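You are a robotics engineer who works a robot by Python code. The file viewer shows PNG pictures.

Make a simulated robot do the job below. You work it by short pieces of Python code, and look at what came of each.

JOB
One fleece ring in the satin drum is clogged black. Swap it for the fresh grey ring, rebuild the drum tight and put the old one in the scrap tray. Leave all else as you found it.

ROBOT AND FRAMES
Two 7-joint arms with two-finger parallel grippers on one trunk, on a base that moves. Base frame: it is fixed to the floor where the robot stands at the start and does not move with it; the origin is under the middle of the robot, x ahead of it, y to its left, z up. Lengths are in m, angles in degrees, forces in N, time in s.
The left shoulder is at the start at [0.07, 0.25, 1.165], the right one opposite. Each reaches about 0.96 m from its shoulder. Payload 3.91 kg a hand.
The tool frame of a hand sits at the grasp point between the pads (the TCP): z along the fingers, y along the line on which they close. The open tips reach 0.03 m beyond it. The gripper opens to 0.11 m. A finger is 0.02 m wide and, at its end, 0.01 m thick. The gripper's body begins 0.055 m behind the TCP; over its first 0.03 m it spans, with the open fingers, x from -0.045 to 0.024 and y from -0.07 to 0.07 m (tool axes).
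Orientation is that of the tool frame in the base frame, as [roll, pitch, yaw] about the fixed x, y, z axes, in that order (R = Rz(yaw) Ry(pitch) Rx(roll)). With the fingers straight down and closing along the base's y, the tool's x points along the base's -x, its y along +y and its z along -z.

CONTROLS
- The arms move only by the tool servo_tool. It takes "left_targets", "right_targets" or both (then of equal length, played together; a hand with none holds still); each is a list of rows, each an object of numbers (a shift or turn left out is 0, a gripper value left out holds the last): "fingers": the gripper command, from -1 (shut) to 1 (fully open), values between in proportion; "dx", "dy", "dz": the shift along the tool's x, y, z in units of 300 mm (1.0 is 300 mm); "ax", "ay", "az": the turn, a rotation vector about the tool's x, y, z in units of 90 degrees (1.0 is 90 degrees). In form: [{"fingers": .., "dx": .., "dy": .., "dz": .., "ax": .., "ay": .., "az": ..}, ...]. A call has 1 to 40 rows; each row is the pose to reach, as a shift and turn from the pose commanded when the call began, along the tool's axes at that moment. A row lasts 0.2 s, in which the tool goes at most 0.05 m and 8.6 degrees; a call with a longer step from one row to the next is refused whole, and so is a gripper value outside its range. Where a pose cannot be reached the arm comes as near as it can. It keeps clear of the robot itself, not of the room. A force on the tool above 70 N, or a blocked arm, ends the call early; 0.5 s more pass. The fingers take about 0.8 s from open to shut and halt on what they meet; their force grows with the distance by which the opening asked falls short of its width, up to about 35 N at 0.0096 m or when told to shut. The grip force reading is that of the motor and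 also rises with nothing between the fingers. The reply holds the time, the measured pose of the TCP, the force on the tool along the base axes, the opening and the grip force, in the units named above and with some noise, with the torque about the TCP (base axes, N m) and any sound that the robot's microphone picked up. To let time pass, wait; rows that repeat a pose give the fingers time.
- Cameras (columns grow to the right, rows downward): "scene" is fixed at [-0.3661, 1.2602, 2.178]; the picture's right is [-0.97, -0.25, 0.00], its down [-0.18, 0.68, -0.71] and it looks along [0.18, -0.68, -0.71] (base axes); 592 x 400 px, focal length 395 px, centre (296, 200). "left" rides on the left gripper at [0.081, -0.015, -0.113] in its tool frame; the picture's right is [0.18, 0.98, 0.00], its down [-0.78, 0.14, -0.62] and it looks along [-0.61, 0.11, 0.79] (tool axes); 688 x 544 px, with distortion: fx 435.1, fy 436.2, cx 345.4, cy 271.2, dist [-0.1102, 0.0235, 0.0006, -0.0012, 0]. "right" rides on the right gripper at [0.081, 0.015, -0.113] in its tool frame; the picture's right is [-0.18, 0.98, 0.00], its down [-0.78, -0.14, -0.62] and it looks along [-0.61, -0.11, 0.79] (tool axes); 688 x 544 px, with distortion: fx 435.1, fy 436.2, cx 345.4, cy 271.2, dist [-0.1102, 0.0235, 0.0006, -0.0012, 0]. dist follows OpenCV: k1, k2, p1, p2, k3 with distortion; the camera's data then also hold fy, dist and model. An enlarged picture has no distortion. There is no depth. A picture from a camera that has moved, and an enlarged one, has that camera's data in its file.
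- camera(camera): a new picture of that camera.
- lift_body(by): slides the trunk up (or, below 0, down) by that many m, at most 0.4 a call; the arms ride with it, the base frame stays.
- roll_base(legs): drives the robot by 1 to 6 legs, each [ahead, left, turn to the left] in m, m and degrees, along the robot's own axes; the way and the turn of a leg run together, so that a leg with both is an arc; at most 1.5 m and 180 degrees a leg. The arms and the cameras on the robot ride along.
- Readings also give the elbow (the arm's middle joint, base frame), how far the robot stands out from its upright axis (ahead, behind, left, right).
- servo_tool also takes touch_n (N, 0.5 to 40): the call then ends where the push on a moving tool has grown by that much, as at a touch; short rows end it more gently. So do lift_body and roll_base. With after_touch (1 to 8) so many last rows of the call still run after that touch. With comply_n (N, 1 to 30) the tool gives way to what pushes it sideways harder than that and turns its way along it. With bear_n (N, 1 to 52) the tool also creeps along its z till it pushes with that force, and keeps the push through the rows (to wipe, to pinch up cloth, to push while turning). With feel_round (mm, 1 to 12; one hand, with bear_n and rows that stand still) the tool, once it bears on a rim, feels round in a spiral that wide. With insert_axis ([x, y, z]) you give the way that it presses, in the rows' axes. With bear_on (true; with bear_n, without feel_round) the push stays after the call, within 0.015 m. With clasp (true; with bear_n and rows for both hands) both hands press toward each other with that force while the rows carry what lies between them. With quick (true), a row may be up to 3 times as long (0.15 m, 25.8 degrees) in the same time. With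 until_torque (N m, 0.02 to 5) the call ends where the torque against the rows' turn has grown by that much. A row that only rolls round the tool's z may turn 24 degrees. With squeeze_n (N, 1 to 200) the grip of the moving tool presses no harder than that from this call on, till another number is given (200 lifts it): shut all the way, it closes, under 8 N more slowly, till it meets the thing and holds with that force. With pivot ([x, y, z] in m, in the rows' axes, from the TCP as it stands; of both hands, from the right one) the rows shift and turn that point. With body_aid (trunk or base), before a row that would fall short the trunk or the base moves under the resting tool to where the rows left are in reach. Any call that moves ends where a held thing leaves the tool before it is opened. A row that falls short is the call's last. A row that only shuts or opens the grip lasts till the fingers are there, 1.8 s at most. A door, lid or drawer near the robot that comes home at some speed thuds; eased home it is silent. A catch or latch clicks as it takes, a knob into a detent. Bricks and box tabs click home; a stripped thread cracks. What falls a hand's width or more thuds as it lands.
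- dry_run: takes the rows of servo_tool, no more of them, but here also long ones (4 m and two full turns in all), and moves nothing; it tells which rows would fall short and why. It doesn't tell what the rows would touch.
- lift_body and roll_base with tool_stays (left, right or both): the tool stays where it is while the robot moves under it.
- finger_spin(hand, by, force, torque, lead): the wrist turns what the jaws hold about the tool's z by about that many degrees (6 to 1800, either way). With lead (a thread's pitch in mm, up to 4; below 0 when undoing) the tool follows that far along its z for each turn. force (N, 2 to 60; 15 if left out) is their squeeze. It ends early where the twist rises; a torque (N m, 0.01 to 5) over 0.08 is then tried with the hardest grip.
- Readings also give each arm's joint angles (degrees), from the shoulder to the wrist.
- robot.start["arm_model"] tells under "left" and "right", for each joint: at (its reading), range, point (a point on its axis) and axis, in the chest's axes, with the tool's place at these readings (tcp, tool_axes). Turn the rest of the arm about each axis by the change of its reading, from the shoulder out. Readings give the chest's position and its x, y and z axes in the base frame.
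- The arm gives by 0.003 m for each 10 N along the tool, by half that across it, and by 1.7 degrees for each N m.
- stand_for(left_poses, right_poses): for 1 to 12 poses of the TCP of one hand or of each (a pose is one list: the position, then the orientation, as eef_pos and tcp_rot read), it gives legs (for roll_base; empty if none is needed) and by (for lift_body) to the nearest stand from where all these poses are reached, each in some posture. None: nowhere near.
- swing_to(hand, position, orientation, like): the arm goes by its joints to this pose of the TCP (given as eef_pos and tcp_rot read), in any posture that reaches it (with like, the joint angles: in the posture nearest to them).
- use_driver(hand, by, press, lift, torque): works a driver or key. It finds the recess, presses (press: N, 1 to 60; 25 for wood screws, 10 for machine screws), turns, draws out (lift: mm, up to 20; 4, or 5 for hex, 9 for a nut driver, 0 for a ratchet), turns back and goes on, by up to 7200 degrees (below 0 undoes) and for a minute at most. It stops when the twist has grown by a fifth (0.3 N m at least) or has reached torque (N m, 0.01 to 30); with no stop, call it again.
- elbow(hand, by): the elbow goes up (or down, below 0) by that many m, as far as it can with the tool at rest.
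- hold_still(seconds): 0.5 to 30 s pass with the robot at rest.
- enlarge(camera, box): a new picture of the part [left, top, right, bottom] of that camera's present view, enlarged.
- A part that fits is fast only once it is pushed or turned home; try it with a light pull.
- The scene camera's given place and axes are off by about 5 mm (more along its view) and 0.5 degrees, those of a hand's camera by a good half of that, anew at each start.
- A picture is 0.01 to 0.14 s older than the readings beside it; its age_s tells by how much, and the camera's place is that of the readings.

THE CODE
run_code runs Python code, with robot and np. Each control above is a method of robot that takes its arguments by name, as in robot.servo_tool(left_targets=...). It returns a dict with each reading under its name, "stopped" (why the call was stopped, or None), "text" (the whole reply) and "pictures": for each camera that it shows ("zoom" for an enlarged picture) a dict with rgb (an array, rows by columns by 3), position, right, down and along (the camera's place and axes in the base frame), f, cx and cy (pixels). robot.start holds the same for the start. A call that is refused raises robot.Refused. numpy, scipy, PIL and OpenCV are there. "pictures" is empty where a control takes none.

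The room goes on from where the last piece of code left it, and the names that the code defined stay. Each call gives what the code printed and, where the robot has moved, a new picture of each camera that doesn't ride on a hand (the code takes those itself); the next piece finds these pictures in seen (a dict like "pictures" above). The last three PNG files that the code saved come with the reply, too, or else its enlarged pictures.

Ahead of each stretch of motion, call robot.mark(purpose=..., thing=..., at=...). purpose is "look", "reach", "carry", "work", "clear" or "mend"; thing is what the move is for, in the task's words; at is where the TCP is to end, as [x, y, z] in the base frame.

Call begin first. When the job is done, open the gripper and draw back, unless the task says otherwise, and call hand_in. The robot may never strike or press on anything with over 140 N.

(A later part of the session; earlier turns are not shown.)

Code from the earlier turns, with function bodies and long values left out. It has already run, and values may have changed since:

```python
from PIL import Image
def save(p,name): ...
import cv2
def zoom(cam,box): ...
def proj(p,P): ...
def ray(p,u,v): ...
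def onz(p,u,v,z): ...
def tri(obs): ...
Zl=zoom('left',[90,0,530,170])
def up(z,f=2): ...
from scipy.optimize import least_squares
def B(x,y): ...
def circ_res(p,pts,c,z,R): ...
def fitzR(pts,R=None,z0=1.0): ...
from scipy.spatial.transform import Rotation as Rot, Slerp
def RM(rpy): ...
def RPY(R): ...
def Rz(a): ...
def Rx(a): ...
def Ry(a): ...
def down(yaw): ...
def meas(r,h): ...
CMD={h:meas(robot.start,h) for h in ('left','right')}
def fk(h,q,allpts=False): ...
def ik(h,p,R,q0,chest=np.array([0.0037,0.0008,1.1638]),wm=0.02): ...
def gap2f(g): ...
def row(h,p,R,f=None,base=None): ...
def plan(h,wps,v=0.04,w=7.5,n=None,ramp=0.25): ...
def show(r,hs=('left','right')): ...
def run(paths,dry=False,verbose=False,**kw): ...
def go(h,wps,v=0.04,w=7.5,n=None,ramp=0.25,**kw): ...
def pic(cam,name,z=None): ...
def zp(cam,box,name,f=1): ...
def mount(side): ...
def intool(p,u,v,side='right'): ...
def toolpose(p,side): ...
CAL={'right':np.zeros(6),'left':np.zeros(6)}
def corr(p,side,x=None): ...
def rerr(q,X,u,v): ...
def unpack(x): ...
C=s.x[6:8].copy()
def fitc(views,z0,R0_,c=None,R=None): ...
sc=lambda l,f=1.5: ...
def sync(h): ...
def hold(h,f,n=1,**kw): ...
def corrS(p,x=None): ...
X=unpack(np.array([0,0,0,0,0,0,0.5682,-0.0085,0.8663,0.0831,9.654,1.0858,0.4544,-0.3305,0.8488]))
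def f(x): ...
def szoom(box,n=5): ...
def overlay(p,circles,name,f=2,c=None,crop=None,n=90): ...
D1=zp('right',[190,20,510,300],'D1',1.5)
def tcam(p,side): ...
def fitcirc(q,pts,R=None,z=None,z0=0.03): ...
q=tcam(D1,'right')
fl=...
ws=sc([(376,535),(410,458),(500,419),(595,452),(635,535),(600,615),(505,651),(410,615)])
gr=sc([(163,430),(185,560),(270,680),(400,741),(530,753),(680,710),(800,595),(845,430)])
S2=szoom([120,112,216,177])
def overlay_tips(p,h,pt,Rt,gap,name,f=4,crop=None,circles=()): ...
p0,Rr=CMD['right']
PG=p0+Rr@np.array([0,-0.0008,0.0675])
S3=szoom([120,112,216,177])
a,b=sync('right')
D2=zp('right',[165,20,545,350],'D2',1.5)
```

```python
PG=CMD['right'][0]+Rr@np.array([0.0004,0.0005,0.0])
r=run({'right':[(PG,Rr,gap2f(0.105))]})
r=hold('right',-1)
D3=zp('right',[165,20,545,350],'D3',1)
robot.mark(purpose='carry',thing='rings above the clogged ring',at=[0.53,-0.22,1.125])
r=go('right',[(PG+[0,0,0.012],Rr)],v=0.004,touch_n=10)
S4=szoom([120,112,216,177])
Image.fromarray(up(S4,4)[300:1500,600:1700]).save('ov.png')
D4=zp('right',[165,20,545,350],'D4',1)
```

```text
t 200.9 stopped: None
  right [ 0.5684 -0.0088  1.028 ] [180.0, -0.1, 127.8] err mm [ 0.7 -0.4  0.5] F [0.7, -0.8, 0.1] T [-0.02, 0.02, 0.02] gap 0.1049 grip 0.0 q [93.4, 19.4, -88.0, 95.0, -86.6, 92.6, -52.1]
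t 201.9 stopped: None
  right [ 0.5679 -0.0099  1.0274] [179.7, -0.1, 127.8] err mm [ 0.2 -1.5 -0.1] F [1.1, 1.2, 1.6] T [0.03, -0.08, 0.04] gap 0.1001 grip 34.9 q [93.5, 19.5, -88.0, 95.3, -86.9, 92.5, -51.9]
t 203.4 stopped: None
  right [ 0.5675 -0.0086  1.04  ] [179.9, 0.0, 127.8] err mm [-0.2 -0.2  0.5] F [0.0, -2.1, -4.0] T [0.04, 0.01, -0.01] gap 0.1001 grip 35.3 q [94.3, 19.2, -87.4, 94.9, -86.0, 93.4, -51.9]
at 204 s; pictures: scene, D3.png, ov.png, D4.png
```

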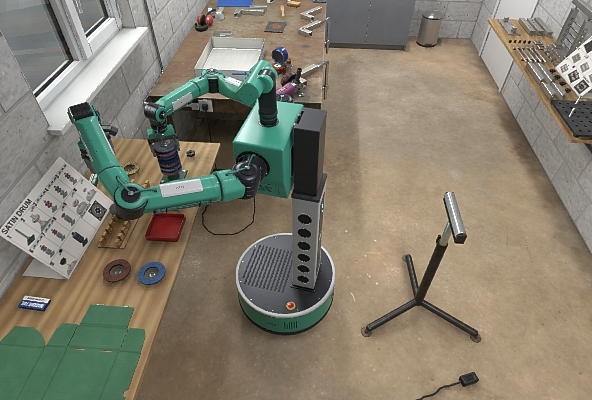

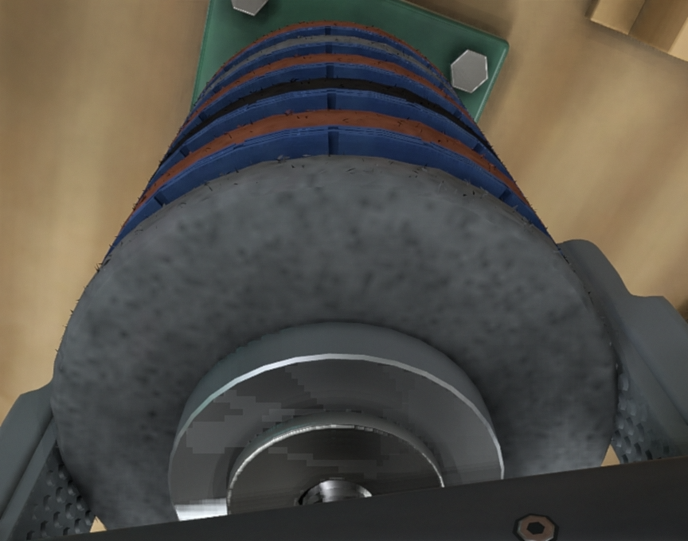

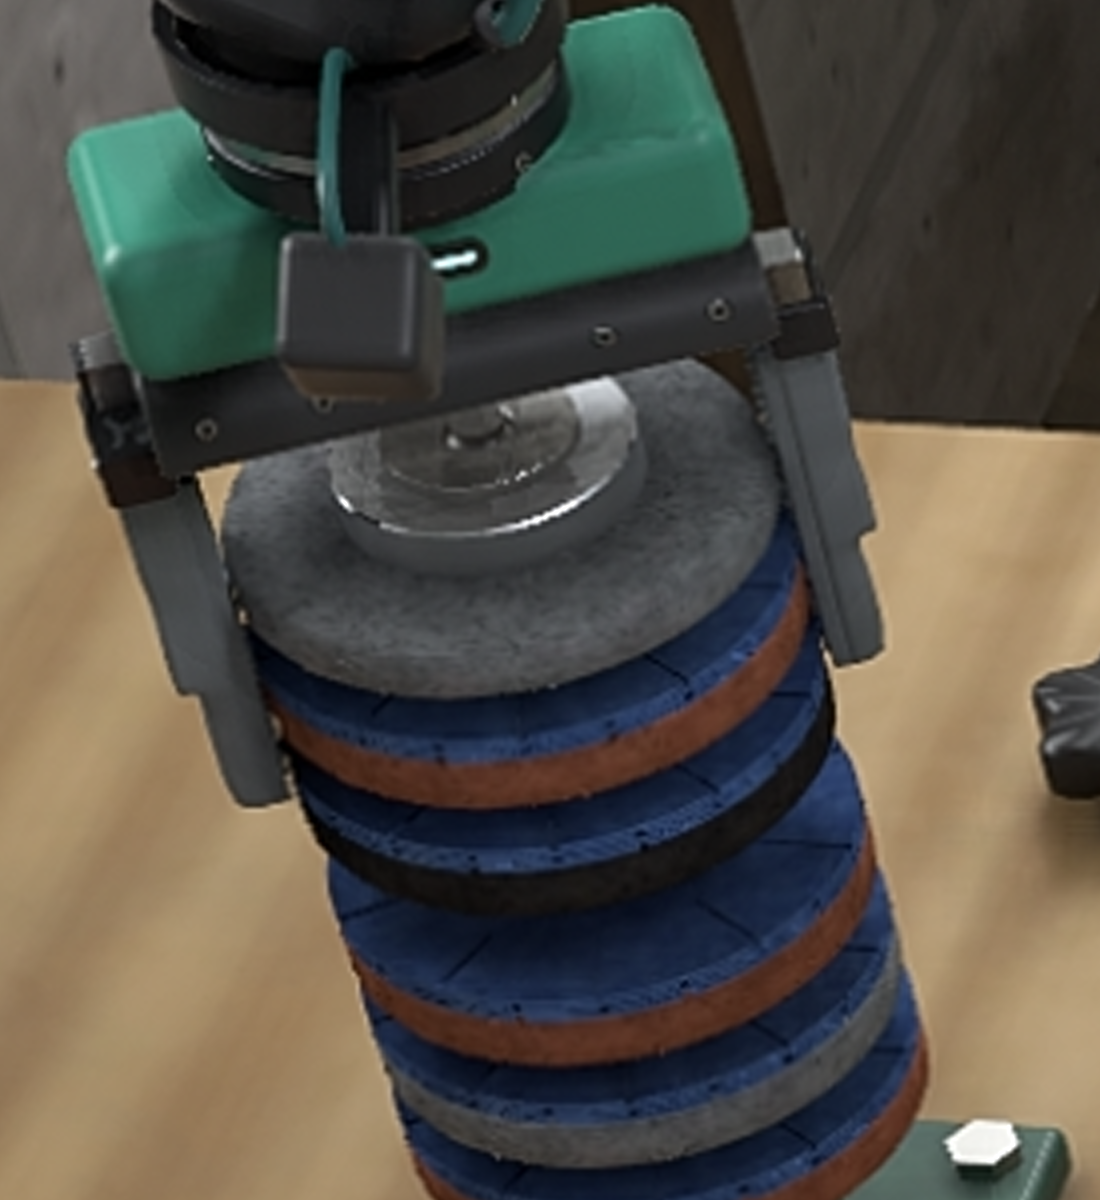

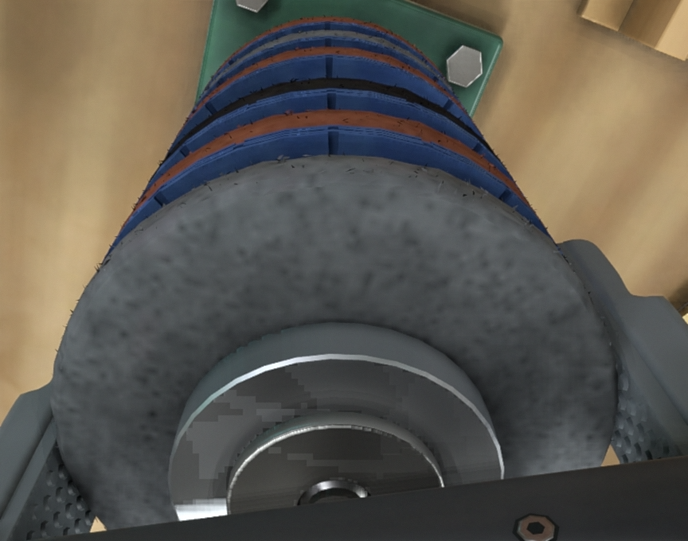

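```python
def px(x,y): return ((x+600+0.5)/4-0.5,(y+300+0.5)/4-0.5)
pt,Rt=CMD['right']
def zfit(p,uv,xy):
    s=least_squares(lambda z:proj(p,[xy[0],xy[1],z[0]])[0]-np.array(uv),[1.0],x_scale=0.001); return round(s.x[0],4),np.round(s.fun,1)
c3=np.r_[C,0]
print('tip L',zfit(S4,px(290,799),(c3+Rt@np.array([0.0097,0.0505,0]))[:2]),'tip R',zfit(S4,px(836,666),(c3+Rt@np.array([0.0097,-0.0505,0]))[:2]))
def zring(p,pts,R=0.05):
    s=least_squares(lambda z:[np.linalg.norm(onz(p,u,v,z[0])[:2]-C)-R for u,v in pts],[1.0],x_scale=0.001); return round(s.x[0],4),np.round(s.fun*1000,1)
print('blue bottom',zring(S4,[px(400,862),px(480,875),px(600,862),px(700,828)]))
print('black bottom',zring(S4,[px(420,903),px(500,915),px(620,901),px(720,864)]))
cv=up(S4,8)
Image.fromarray(np.hstack([cv[1900:2400,1550:2050],cv[1700:2200,2650:3150]])).save('ov.png')
```

```text
tip L (np.float64(1.0103), array([ 1.6, -0.5])) tip R (np.float64(1.0094), array([ 0., -0.]))
blue bottom (np.float64(1.0086), array([ 0.1,  0.2, -0.3,  0. ]))
black bottom (np.float64(0.999), array([-0.2,  0.1, -0.1,  0.2]))
at 204 s; pictures: ov.png
```

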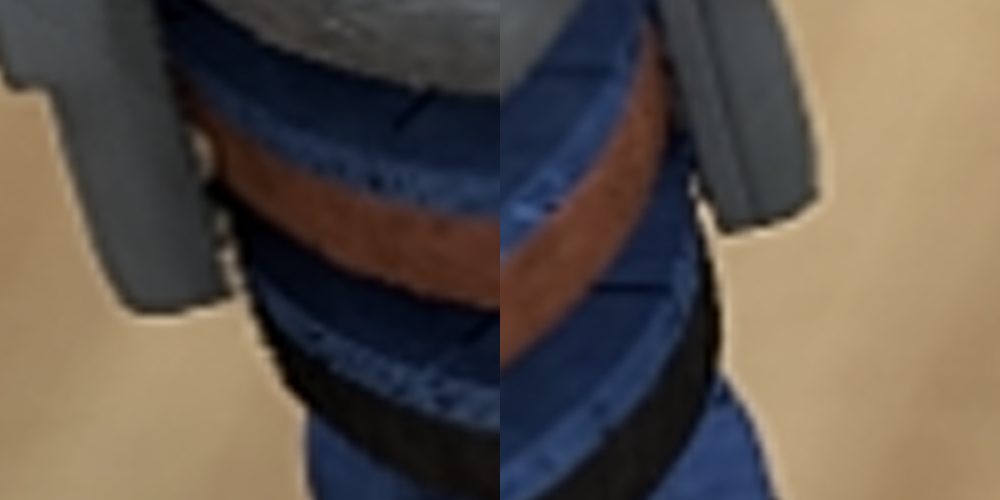

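```python
robot.mark(purpose='mend',thing='rings above the clogged ring',at=list(PG+[0,0,0.002]))
r=go('right',[(PG+[0,0,0.0003],Rr)],v=0.004,touch_n=12)
r=hold('right',gap2f(0.106))
PG2=PG+[0,0,0.002]
r=go('right',[(PG2,Rr)],v=0.002)
r=hold('right',-1)
robot.mark(purpose='carry',thing='rings above the clogged ring',at=[0.53,-0.22,1.125])
r=go('right',[(PG2+[0,0,0.010],Rr)],v=0.004,touch_n=10)
S4=szoom([120,112,216,177])
Image.fromarray(up(S4,4)[300:1500,600:1700]).save('ov.png')
D5=zp('right',[165,20,545,350],'D5',1)
```

```text
t 204.7 stopped: None
  right [ 0.568  -0.0093  1.0278] [179.8, 0.0, 127.8] err mm [ 0.3 -0.9  0. ] F [2.9, -0.1, -1.4] T [0.03, 0.0, 0.03] gap 0.1001 grip 34.6 q [93.5, 19.4, -87.9, 95.3, -86.9, 92.7, -51.8]
t 205.2 stopped: None
  right [ 0.5673 -0.0081  1.0288] [179.9, 0.0, 128.3] err mm [-0.4  0.3  1. ] F [-0.7, -0.5, 0.3] T [0.01, -0.01, 0.02] gap 0.1061 grip 0.1 q [93.5, 19.3, -87.9, 95.2, -86.8, 92.7, -52.3]
t 205.7 stopped: None
  right [ 0.5683 -0.0091  1.029 ] [179.9, 0.0, 128.3] err mm [ 0.6 -0.7 -0.5] F [-0.3, -0.2, -0.1] T [0.01, 0.0, -0.01] gap 0.1061 grip 0.0 q [93.5, 19.3, -87.9, 95.1, -86.7, 92.8, -52.3]
t 206.7 stopped: None
  right [ 0.5688 -0.0093  1.0295] [179.9, 0.0, 128.1] err mm [ 1.1 -0.9  0. ] F [-1.3, -0.9, -0.1] T [0.0, 0.03, 0.0] gap 0.0998 grip 34.8 q [93.6, 19.2, -87.9, 94.9, -86.6, 93.0, -52.3]
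t 207.8 stopped: None
  right [ 0.5693 -0.0085  1.0401] [179.9, 0.0, 128.1] err mm [ 1.6 -0.1  0.6] F [0.0, 0.2, -2.0] T [0.0, 0.02, -0.03] gap 0.0998 grip 34.8 q [94.3, 19.2, -87.3, 94.8, -85.8, 93.7, -52.4]
at 208 s; pictures: scene, ov.png, D5.png
```

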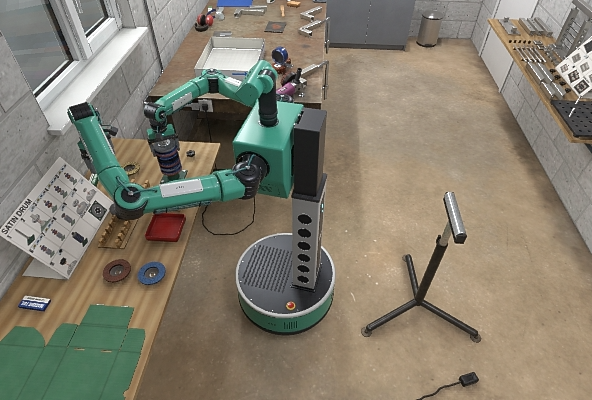

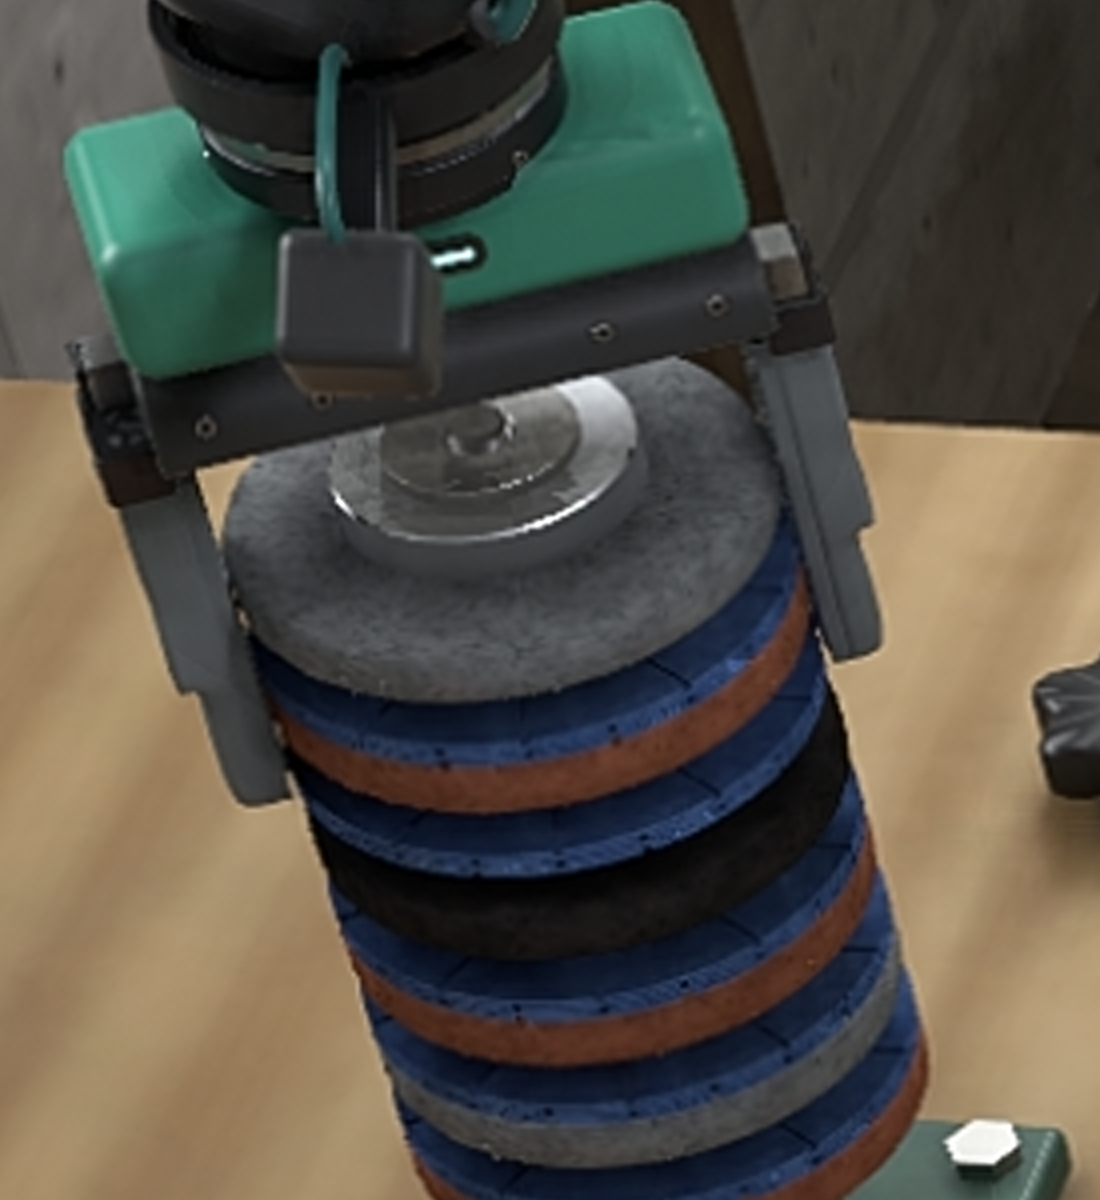

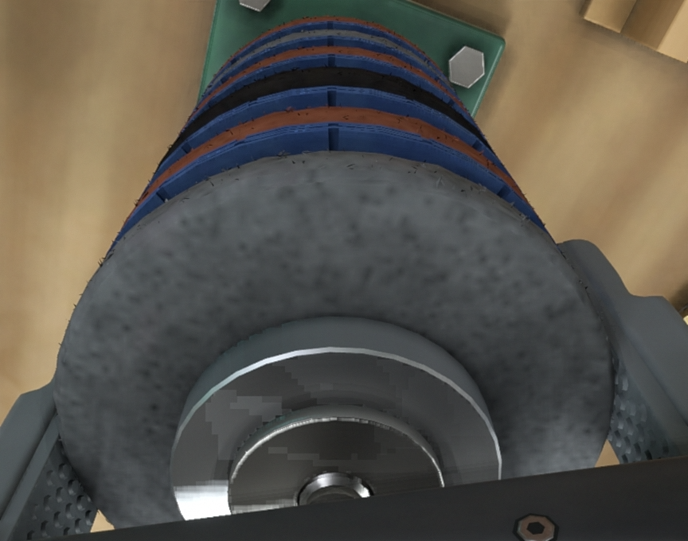

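```python
REF={}
REF['low']=(CMD['right'],szoom([120,100,216,165]),zoom('right',[230,0,480,190]))
r=go('right',[(PG2+[0,0,0.088],Rr)],v=0.006,touch_n=10)
REF['top']=(CMD['right'],szoom([120,100,216,165]),zoom('right',[230,0,480,190]))
Image.fromarray(up(REF['top'][1],4)[200:1600,600:1700]).save('ov.png')
D6=zp('right',[165,20,545,350],'D6',1)
print(sync('right')[0])
```

```text
t 211.9 stopped: None
  right [ 0.5679 -0.0084  1.118 ] [179.9, 0.0, 128.1] err mm [ 0.2 -0.   0.5] F [-0.6, 0.4, -1.9] T [0.06, -0.03, 0.03] gap 0.0998 grip 35.3 q [101.1, 18.4, -84.1, 92.0, -79.3, 98.9, -53.2]
[ 0.5669 -0.0089  1.116 ]
at 212 s; pictures: scene, ov.png, D6.png
```

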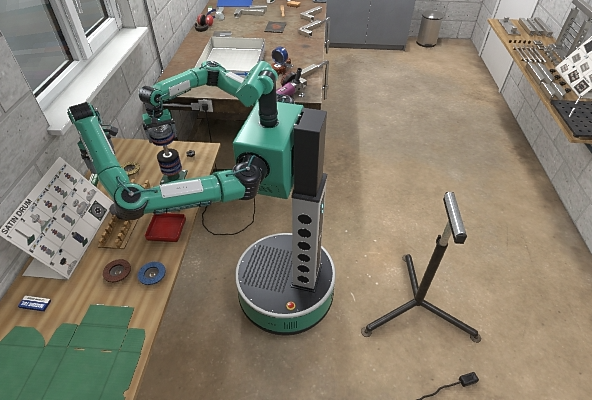

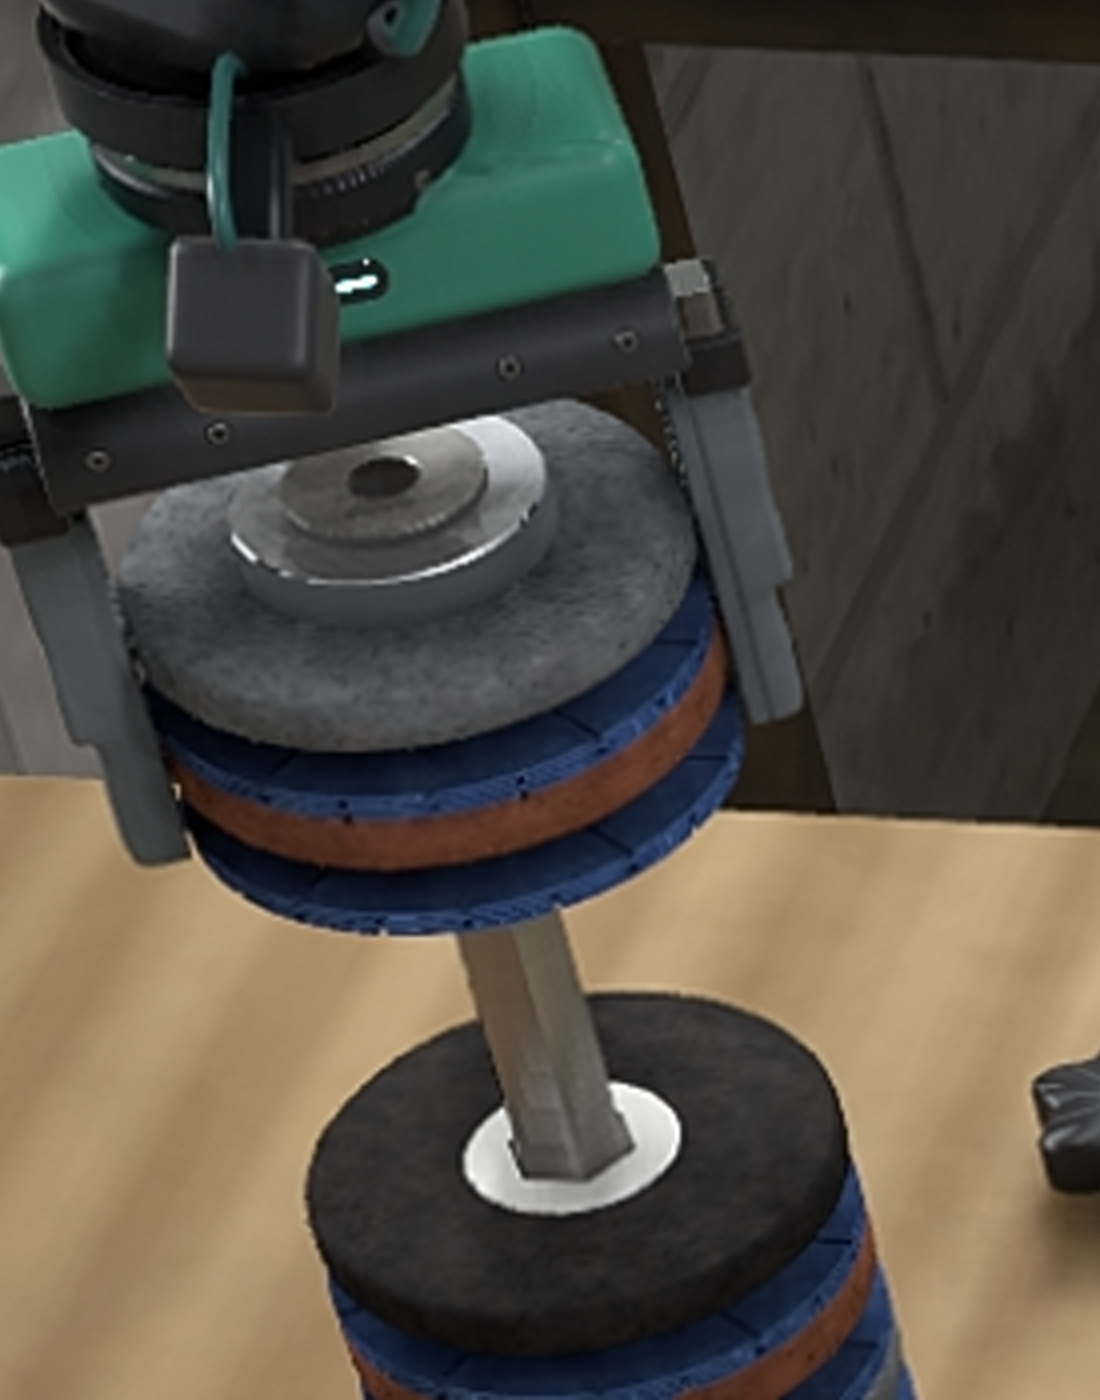

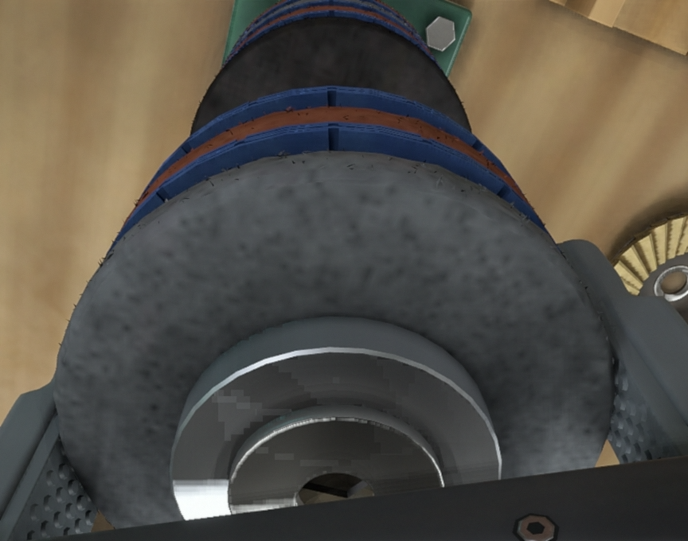

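```python
PARK=np.array([0.60,-0.25,PG2[2]+0.088])
robot.mark(purpose='carry',thing='rings above the clogged ring',at=list(PARK))
r=go('right',[(PARK,Rr)],v=0.022,ramp=0.4)
D7=zp('right',[165,20,545,350],'D7',1)
S5=szoom([120,120,216,185]); Image.fromarray(up(S5,5)[350:1750,900:2000]).save('ov.png')
a,b=sync('left'); print(a,RPY(b))
CMD['left']=(np.array([0.6303,0.3027,1.2146]),down(0))
wp=[([0.575,0.075,1.17],down(0))]
go('left',wp,dry=True)
robot.mark(purpose='reach',thing='clogged black fleece ring',at=[C[0],C[1],1.023])
r=go('left',wp)
p=pic('left','l1')
```

```text
t 216.0 stopped: None
  right [ 0.5975 -0.2513  1.1191] [-180.0, -0.1, 128.2] err mm [-2.5 -1.3  1.6] F [0.6, -0.1, -2.3] T [0.0, -0.01, -0.01] gap 0.0998 grip 34.6 q [99.2, 46.1, -82.7, 97.0, -82.0, 102.8, -76.0]
[0.6317 0.3017 1.215 ] [-179.9229   -0.1192 -179.9966]
every row is in reach
t 218.8 stopped: None
  left [0.5738 0.0724 1.1717] [-180.0, -0.1, 180.0] err mm [-1.2 -2.6  1.7] F [-0.4, 0.5, -0.9] T [0.01, 0.0, 0.0] gap 0.11 grip 0.0 q [111.8, 25.8, -91.2, 92.7, -70.1, 97.2, -112.0]
at 219 s; pictures: scene, D7.png, ov.png, l1.png
```

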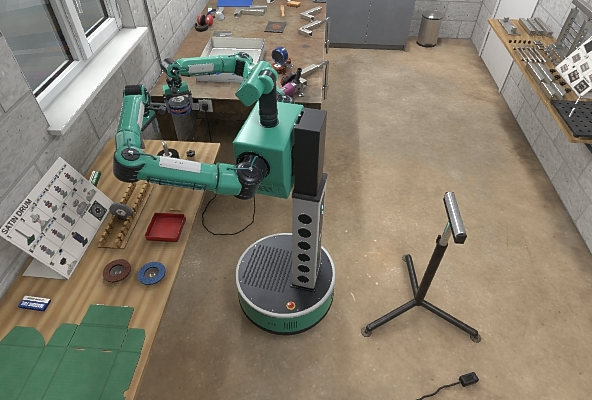

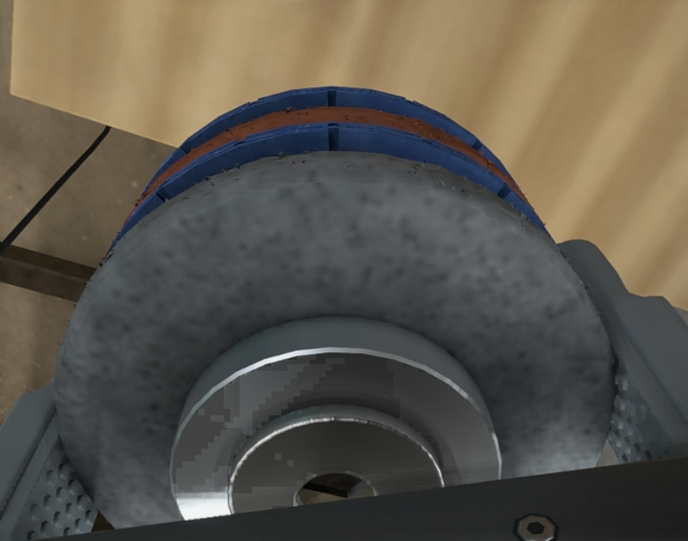

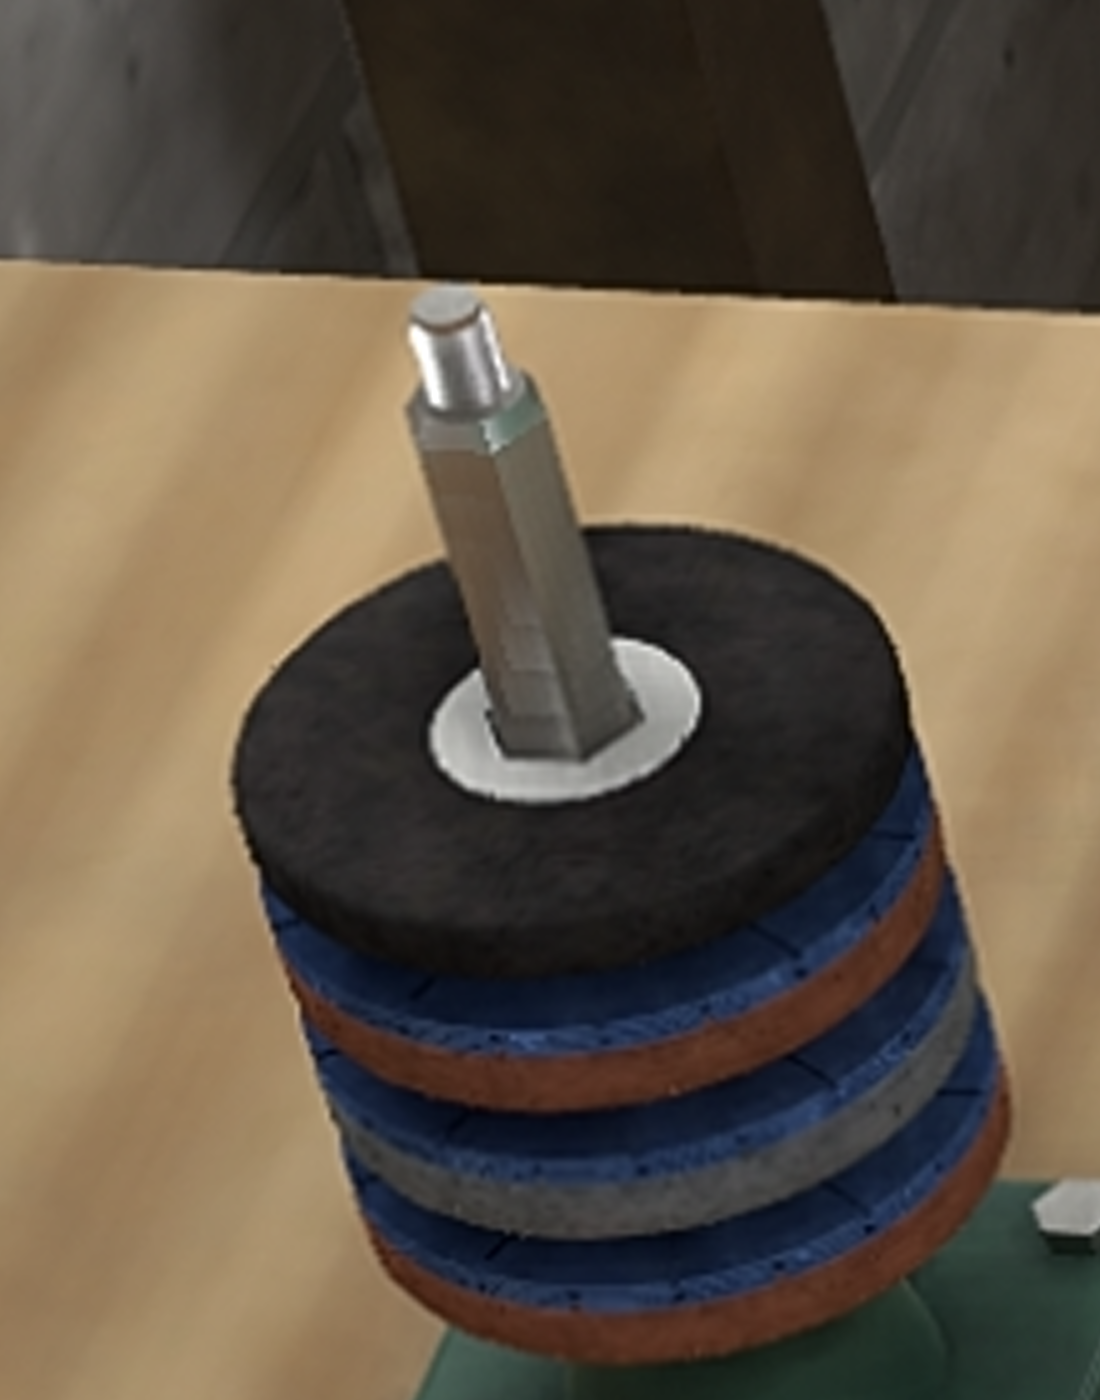

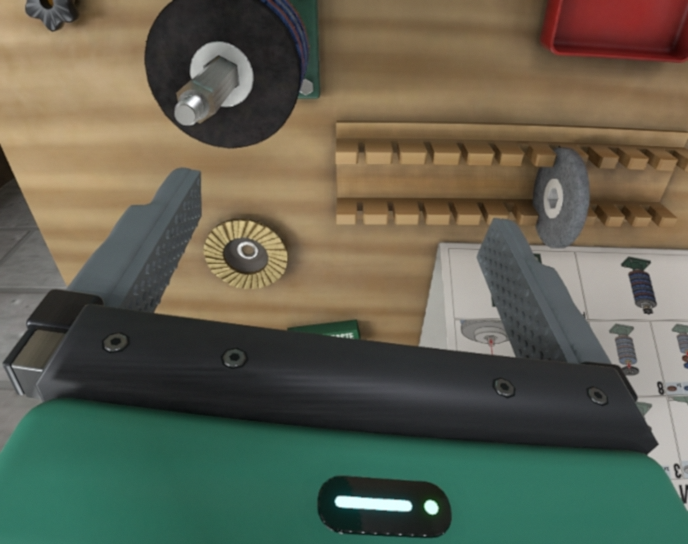

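```python
E1=zp('left',[160,30,275,135],'E1',1.5)
E2=zp('left',[500,140,630,255],'E2',1.5)
S6=szoom([75,185,171,250]); Image.fromarray(up(S6,4)[100:1200,500:1800]).save('ov.png')
E3=zp('left',[140,150,260,245],'E3'); E4=zp('left',[440,200,560,295],'E4'); E5=zp('left',[520,0,688,130],'E5'); E6=zp('left',[260,60,400,240],'E6')
import os
for n in ('E3','E4','E5','E6'): os.remove(n+'.png')
```

```text
at 219 s; pictures: E1.png, E2.png, ov.png
```

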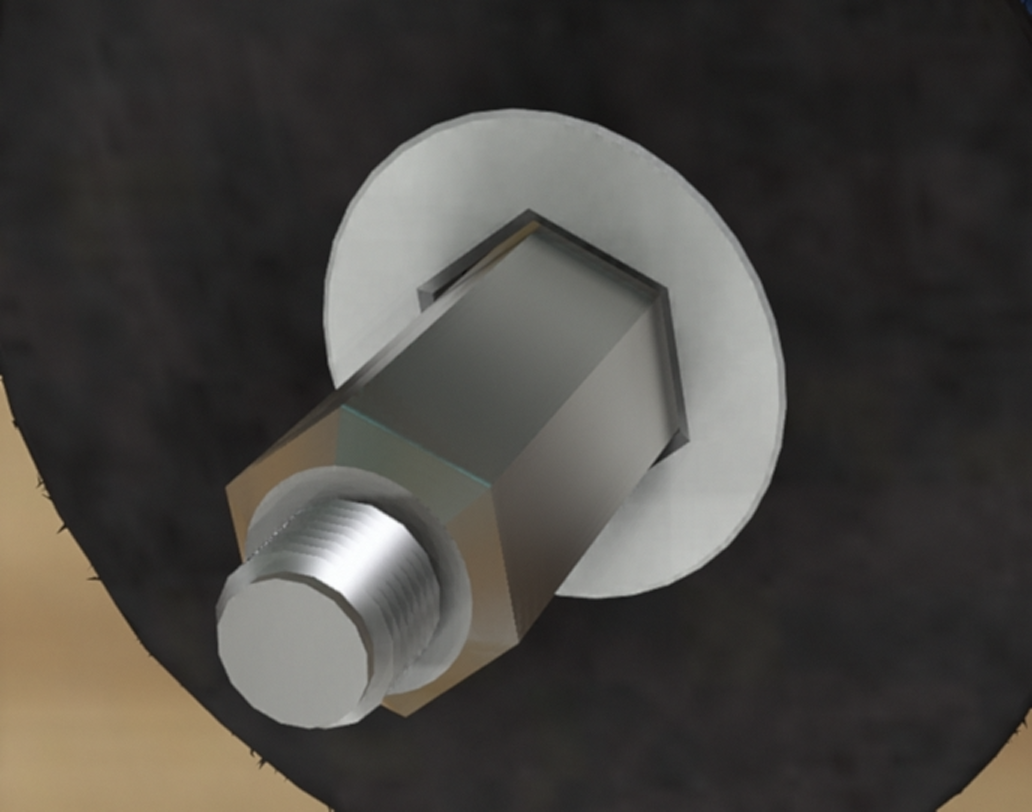

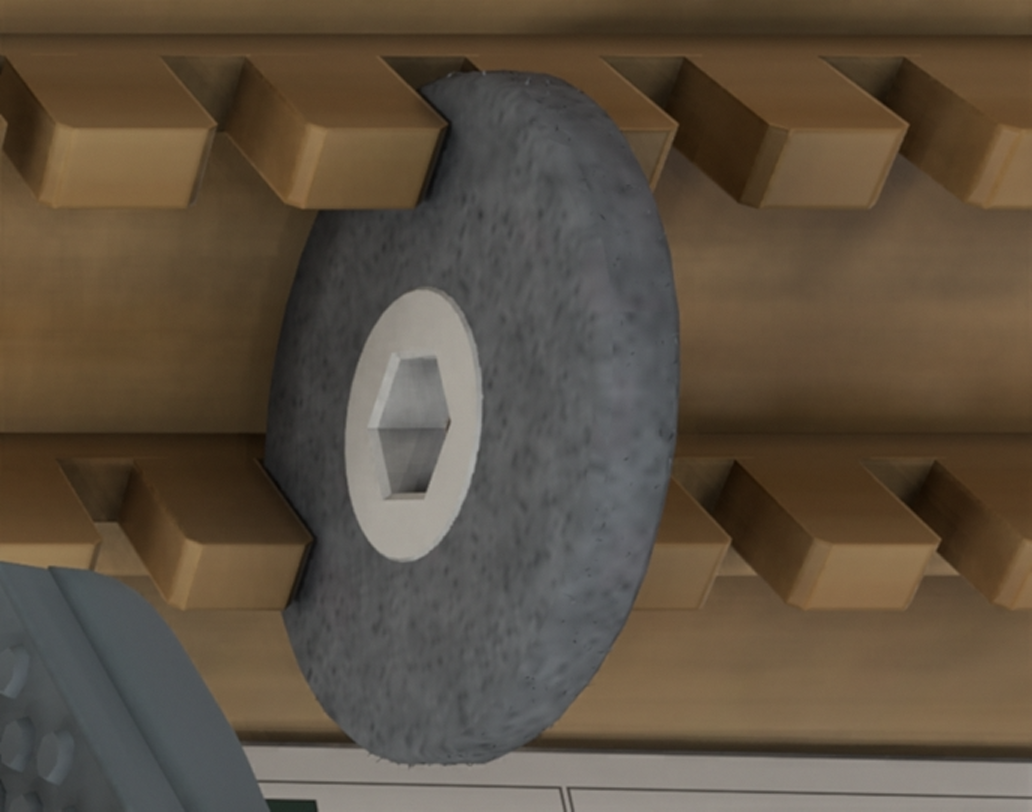

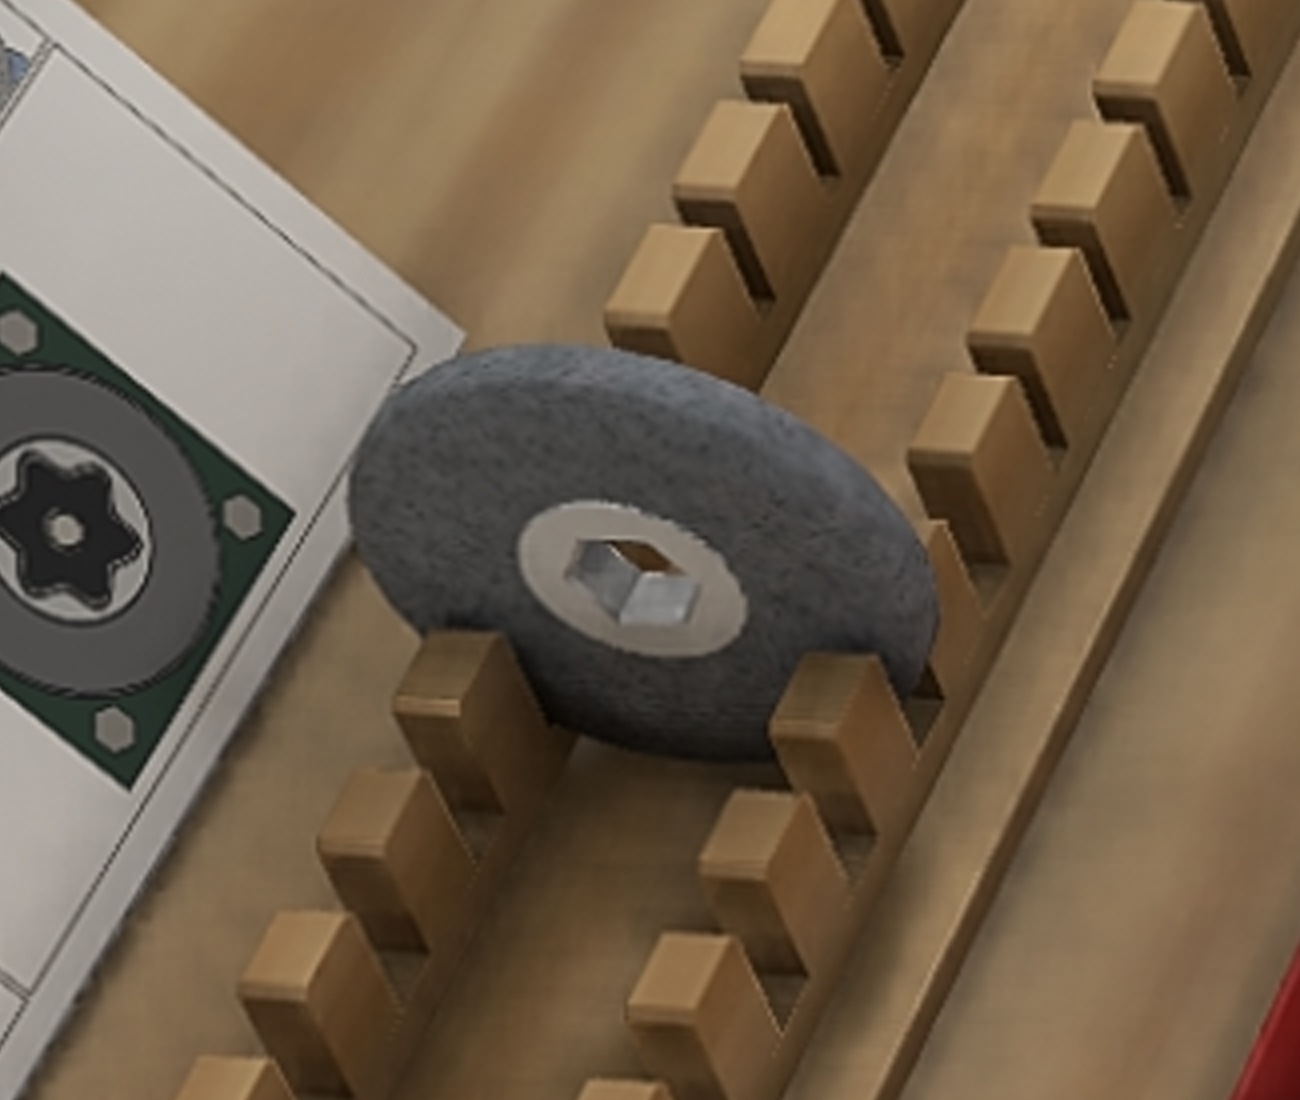

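```python
print(E3['rgb'].shape,E4['rgb'].shape,E5['rgb'].shape,E6['rgb'].shape)
Image.fromarray(np.hstack([E3['rgb'],E4['rgb']])).save('a.png')
Image.fromarray(np.hstack([E5['rgb'],E6['rgb']])).save('b.png')
S7=szoom([120,190,216,255]); Image.fromarray(up(S7,2)).save('c.png')
```

```text
(541, 688, 3) (541, 688, 3) (541, 688, 3) (541, 688, 3)
at 219 s; pictures: a.png, b.png, c.png
```

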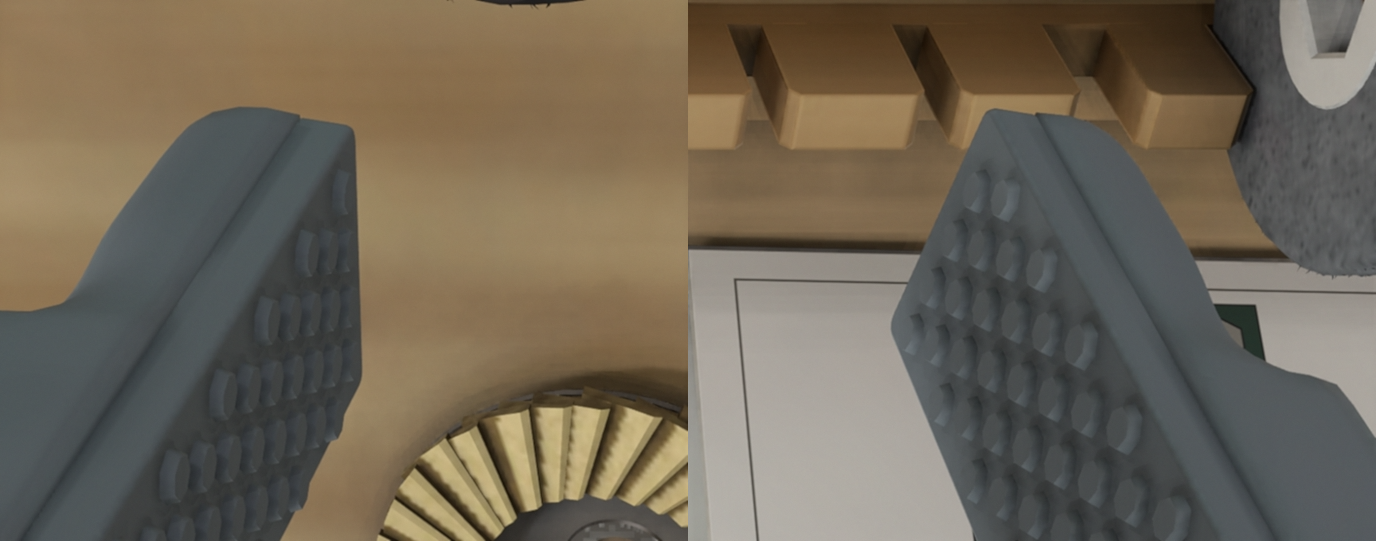

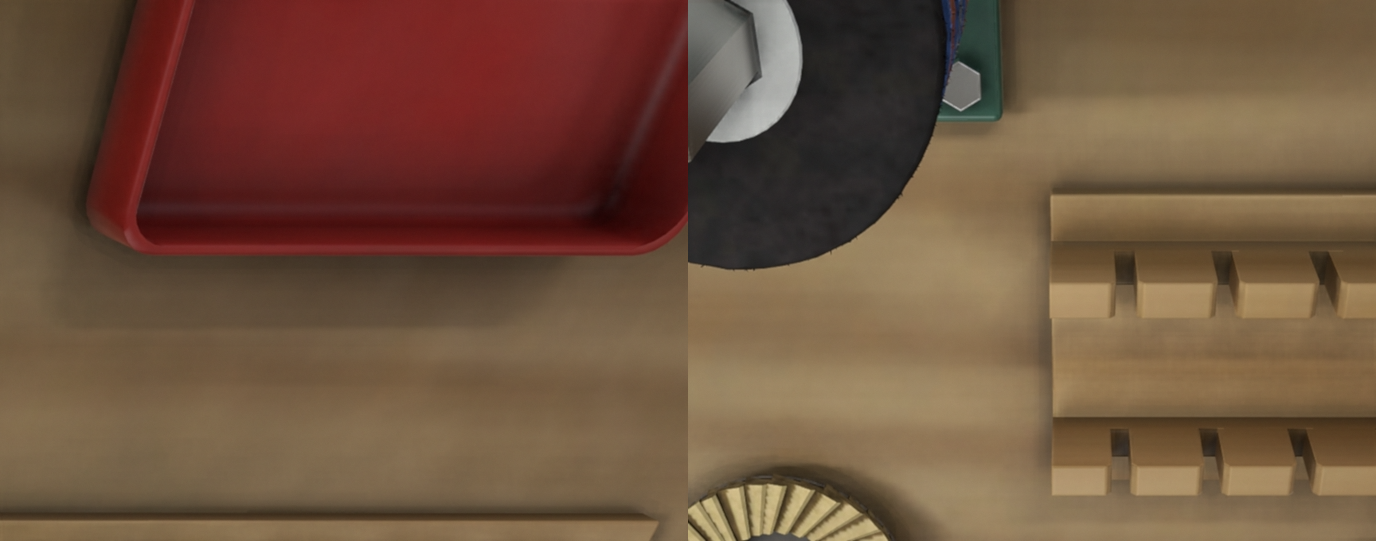

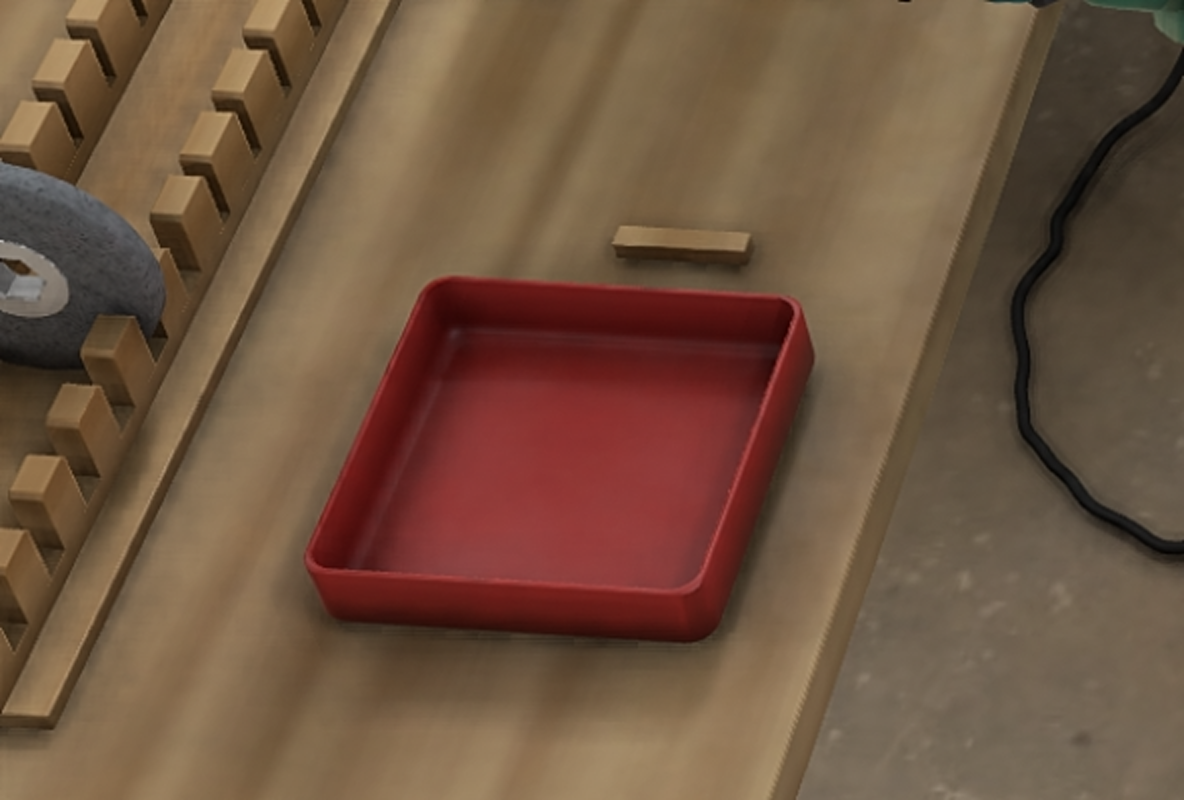

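```python
s15=lambda l:[((u+0.5)/1.5-0.5,(v+0.5)/1.5-0.5) for u,v in l]
hub=s15([(324,300),(350,200),(420,132),(520,108),(620,138),(720,215),(775,320),(786,410),(765,505),(700,572),(600,598)])
tipsL=[(E3,353,128,[1,-0.055]),(E3,361,385,[-1,-0.055]),(E4,302,109,[1,0.055]),(E4,203,328,[-1,0.055])]
def f(x):
    cal=x[:6]; o=[]
    # pose noise of view 1 (x[6:9])
    def cq(p,n=True):
        q=corr(p,'left',cal)
        if n: q['position']=q['position']+x[6:9]
        return q
    o+=list(rerr(cq(E1),np.r_[C,x[9]],*s15([(293,652)])[0])/0.001)
    o+=[(np.linalg.norm(onz(cq(E1),u,v,0.998)[:2]-C)-x[10])/0.0005 for u,v in hub]
    o+=list(rerr(cq(E6),X['C'],273,86)/0.0015)
    for k,(a,b) in enumerate([((Zl,50,50),(E6,363,194)),((Zl,643,50),(E5,658,519))]):
        P=np.r_[x[11+2*k:13+2*k],x[15]]
        o+=list(rerr(cq(a[0],False),P,a[1],a[2])/0.002)+list(rerr(cq(b[0]),P,b[1],b[2])/0.002)
    for p,u,v,(sx,y) in tipsL:
        o+=list(rerr(tcam0(p,cal),np.array([sx*0.0096,y+np.sign(y)*0.0006,0.03]),u,v)/0.0015)
    o+=list(cal[:3]/0.003)+list(cal[3:]/0.005)+list(x[6:9]/0.0008)+[(x[9]-1.075)/0.001,(x[15]-0.855)/0.002]
    return np.array(o)
def tcam0(p,x,side='left'):
    t,Rm=mount(side); q=dict(p); q['position']=t+x[:3]; q['right'],q['down'],q['along']=(Rot.from_rotvec(x[3:]).as_matrix()@Rm).T; return q
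s=least_squares(f,np.r_[np.zeros(9),1.075,0.02,0.64,0.075,0.572,0.448,0.855],x_scale=0.001)
print(s.x); print(np.round(s.fun,1)); CAL['left']=s.x[:6].copy(); n1=s.x[6:9].copy()
def cq(p):
    q=corr(p,'left'); q['position']=q['position']+n1; return q
q=cq(E1)
def polar(P,c=C): d=P[:2]-c[:2]; return round(float(np.hypot(*d))*1000,2),round(float(np.degrees(np.arctan2(d[1],d[0]))),1)
print('hole corners',[polar(onz(q,u,v,0.998)) for u,v in s15([(418,289),(529,208),(668,288),(690,440)])])
print('hole inner',[polar(onz(q,u,v,0.997)) for u,v in s15([(436,296),(532,222),(661,297),(681,432)])])
hc=s15([(226,487),(343,405),(491,486),(518,644),(405,716)])
for z in (1.050,1.052,1.054): print('shaft corners',z,[polar(onz(q,u,v,z)) for u,v in hc])
print('tray',[onz(S7,u/2,v/2,0.88) for u,v in [(430,276),(803,295),(700,596),(300,570)]], onz(cq(E5),125,253,0.88))
```

```text
[ 0.0026 -0.001  -0.0006 -0.0003  0.0039  0.0043 -0.0011  0.0003 -0.0005
  1.0757  0.02    0.6347  0.0736  0.5688  0.4467  0.8547]
[ 0.  -0.5 -0.   0.4  0.2  0.2 -0.5  0.  -0.2 -0.3  0.5  0.1 -0.5 -0.6
 -0.3 -0.1 -0.   0.1  0.  -0.2  0.1  0.3 -0.1 -0.2  0.5 -0.  -0.6 -0.1
  0.3  0.1  0.1  0.9 -0.3 -0.2 -0.1  0.8  0.9 -1.3  0.4 -0.6  0.7 -0.2]
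hole corners [(12.6, -109.7), (12.56, -169.1), (12.4, 130.6), (12.3, 70.3)]
hole inner [(11.23, -109.1), (11.3, -168.0), (11.11, 129.0), (11.28, 69.8)]
shaft corners 1.05 [(12.3, -97.4), (9.52, -158.5), (8.59, 125.9), (10.77, 54.8), (13.24, 0.8)]
shaft corners 1.052 [(11.76, -101.0), (9.89, -162.9), (9.36, 127.2), (10.78, 59.4), (12.48, 3.4)]
shaft corners 1.054 [(11.26, -104.9), (10.31, -167.0), (10.14, 128.3), (10.86, 63.9), (11.75, 6.3)]
tray [array([0.5274, 0.2498, 0.88  ]), array([0.3932, 0.2254, 0.88  ]), array([0.3667, 0.362 , 0.88  ]), array([0.5038, 0.385 , 0.88  ])] [0.5287 0.2483 0.88  ]
at 219 s; pictures: none, as the robot has not moved
```

```python
wp=[([C[0]+0.001,C[1]+0.02,1.135],down(0)),([C[0],C[1],1.105],down(0)),([C[0],C[1],1.05],down(0))]
go('left',wp,dry=True)
r=go('left',wp,v=0.03)
p=pic('left','l2')
F1=zp('left',[190,30,510,330],'F1',1.5)
a,b=sync('left'); print(a,RPY(b))
overlay(tcam(F1,'left'),[(0.052,0.02,(255,0,0)),(0.053,0.05,(0,255,0)),(-0.0257,0.005,(255,0,0))],'ov.png',f=1.5,c=np.zeros(2),n=120)
```

```text
every row is in reach
t 220.9 stopped: None
  left [ 0.5654 -0.0105  1.0513] [179.9, -0.1, 180.0] err mm [-2.8 -2.   1.3] F [0.4, 0.0, -0.3] T [-0.01, 0.01, -0.02] gap 0.11 grip 0.1 q [103.0, 16.4, -96.2, 93.1, -77.8, 86.8, -104.2]
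[ 0.5685 -0.0094  1.0508] [ 179.8816   -0.0794 -179.9535]
at 221 s; pictures: scene, l2.png, F1.png, ov.png
```

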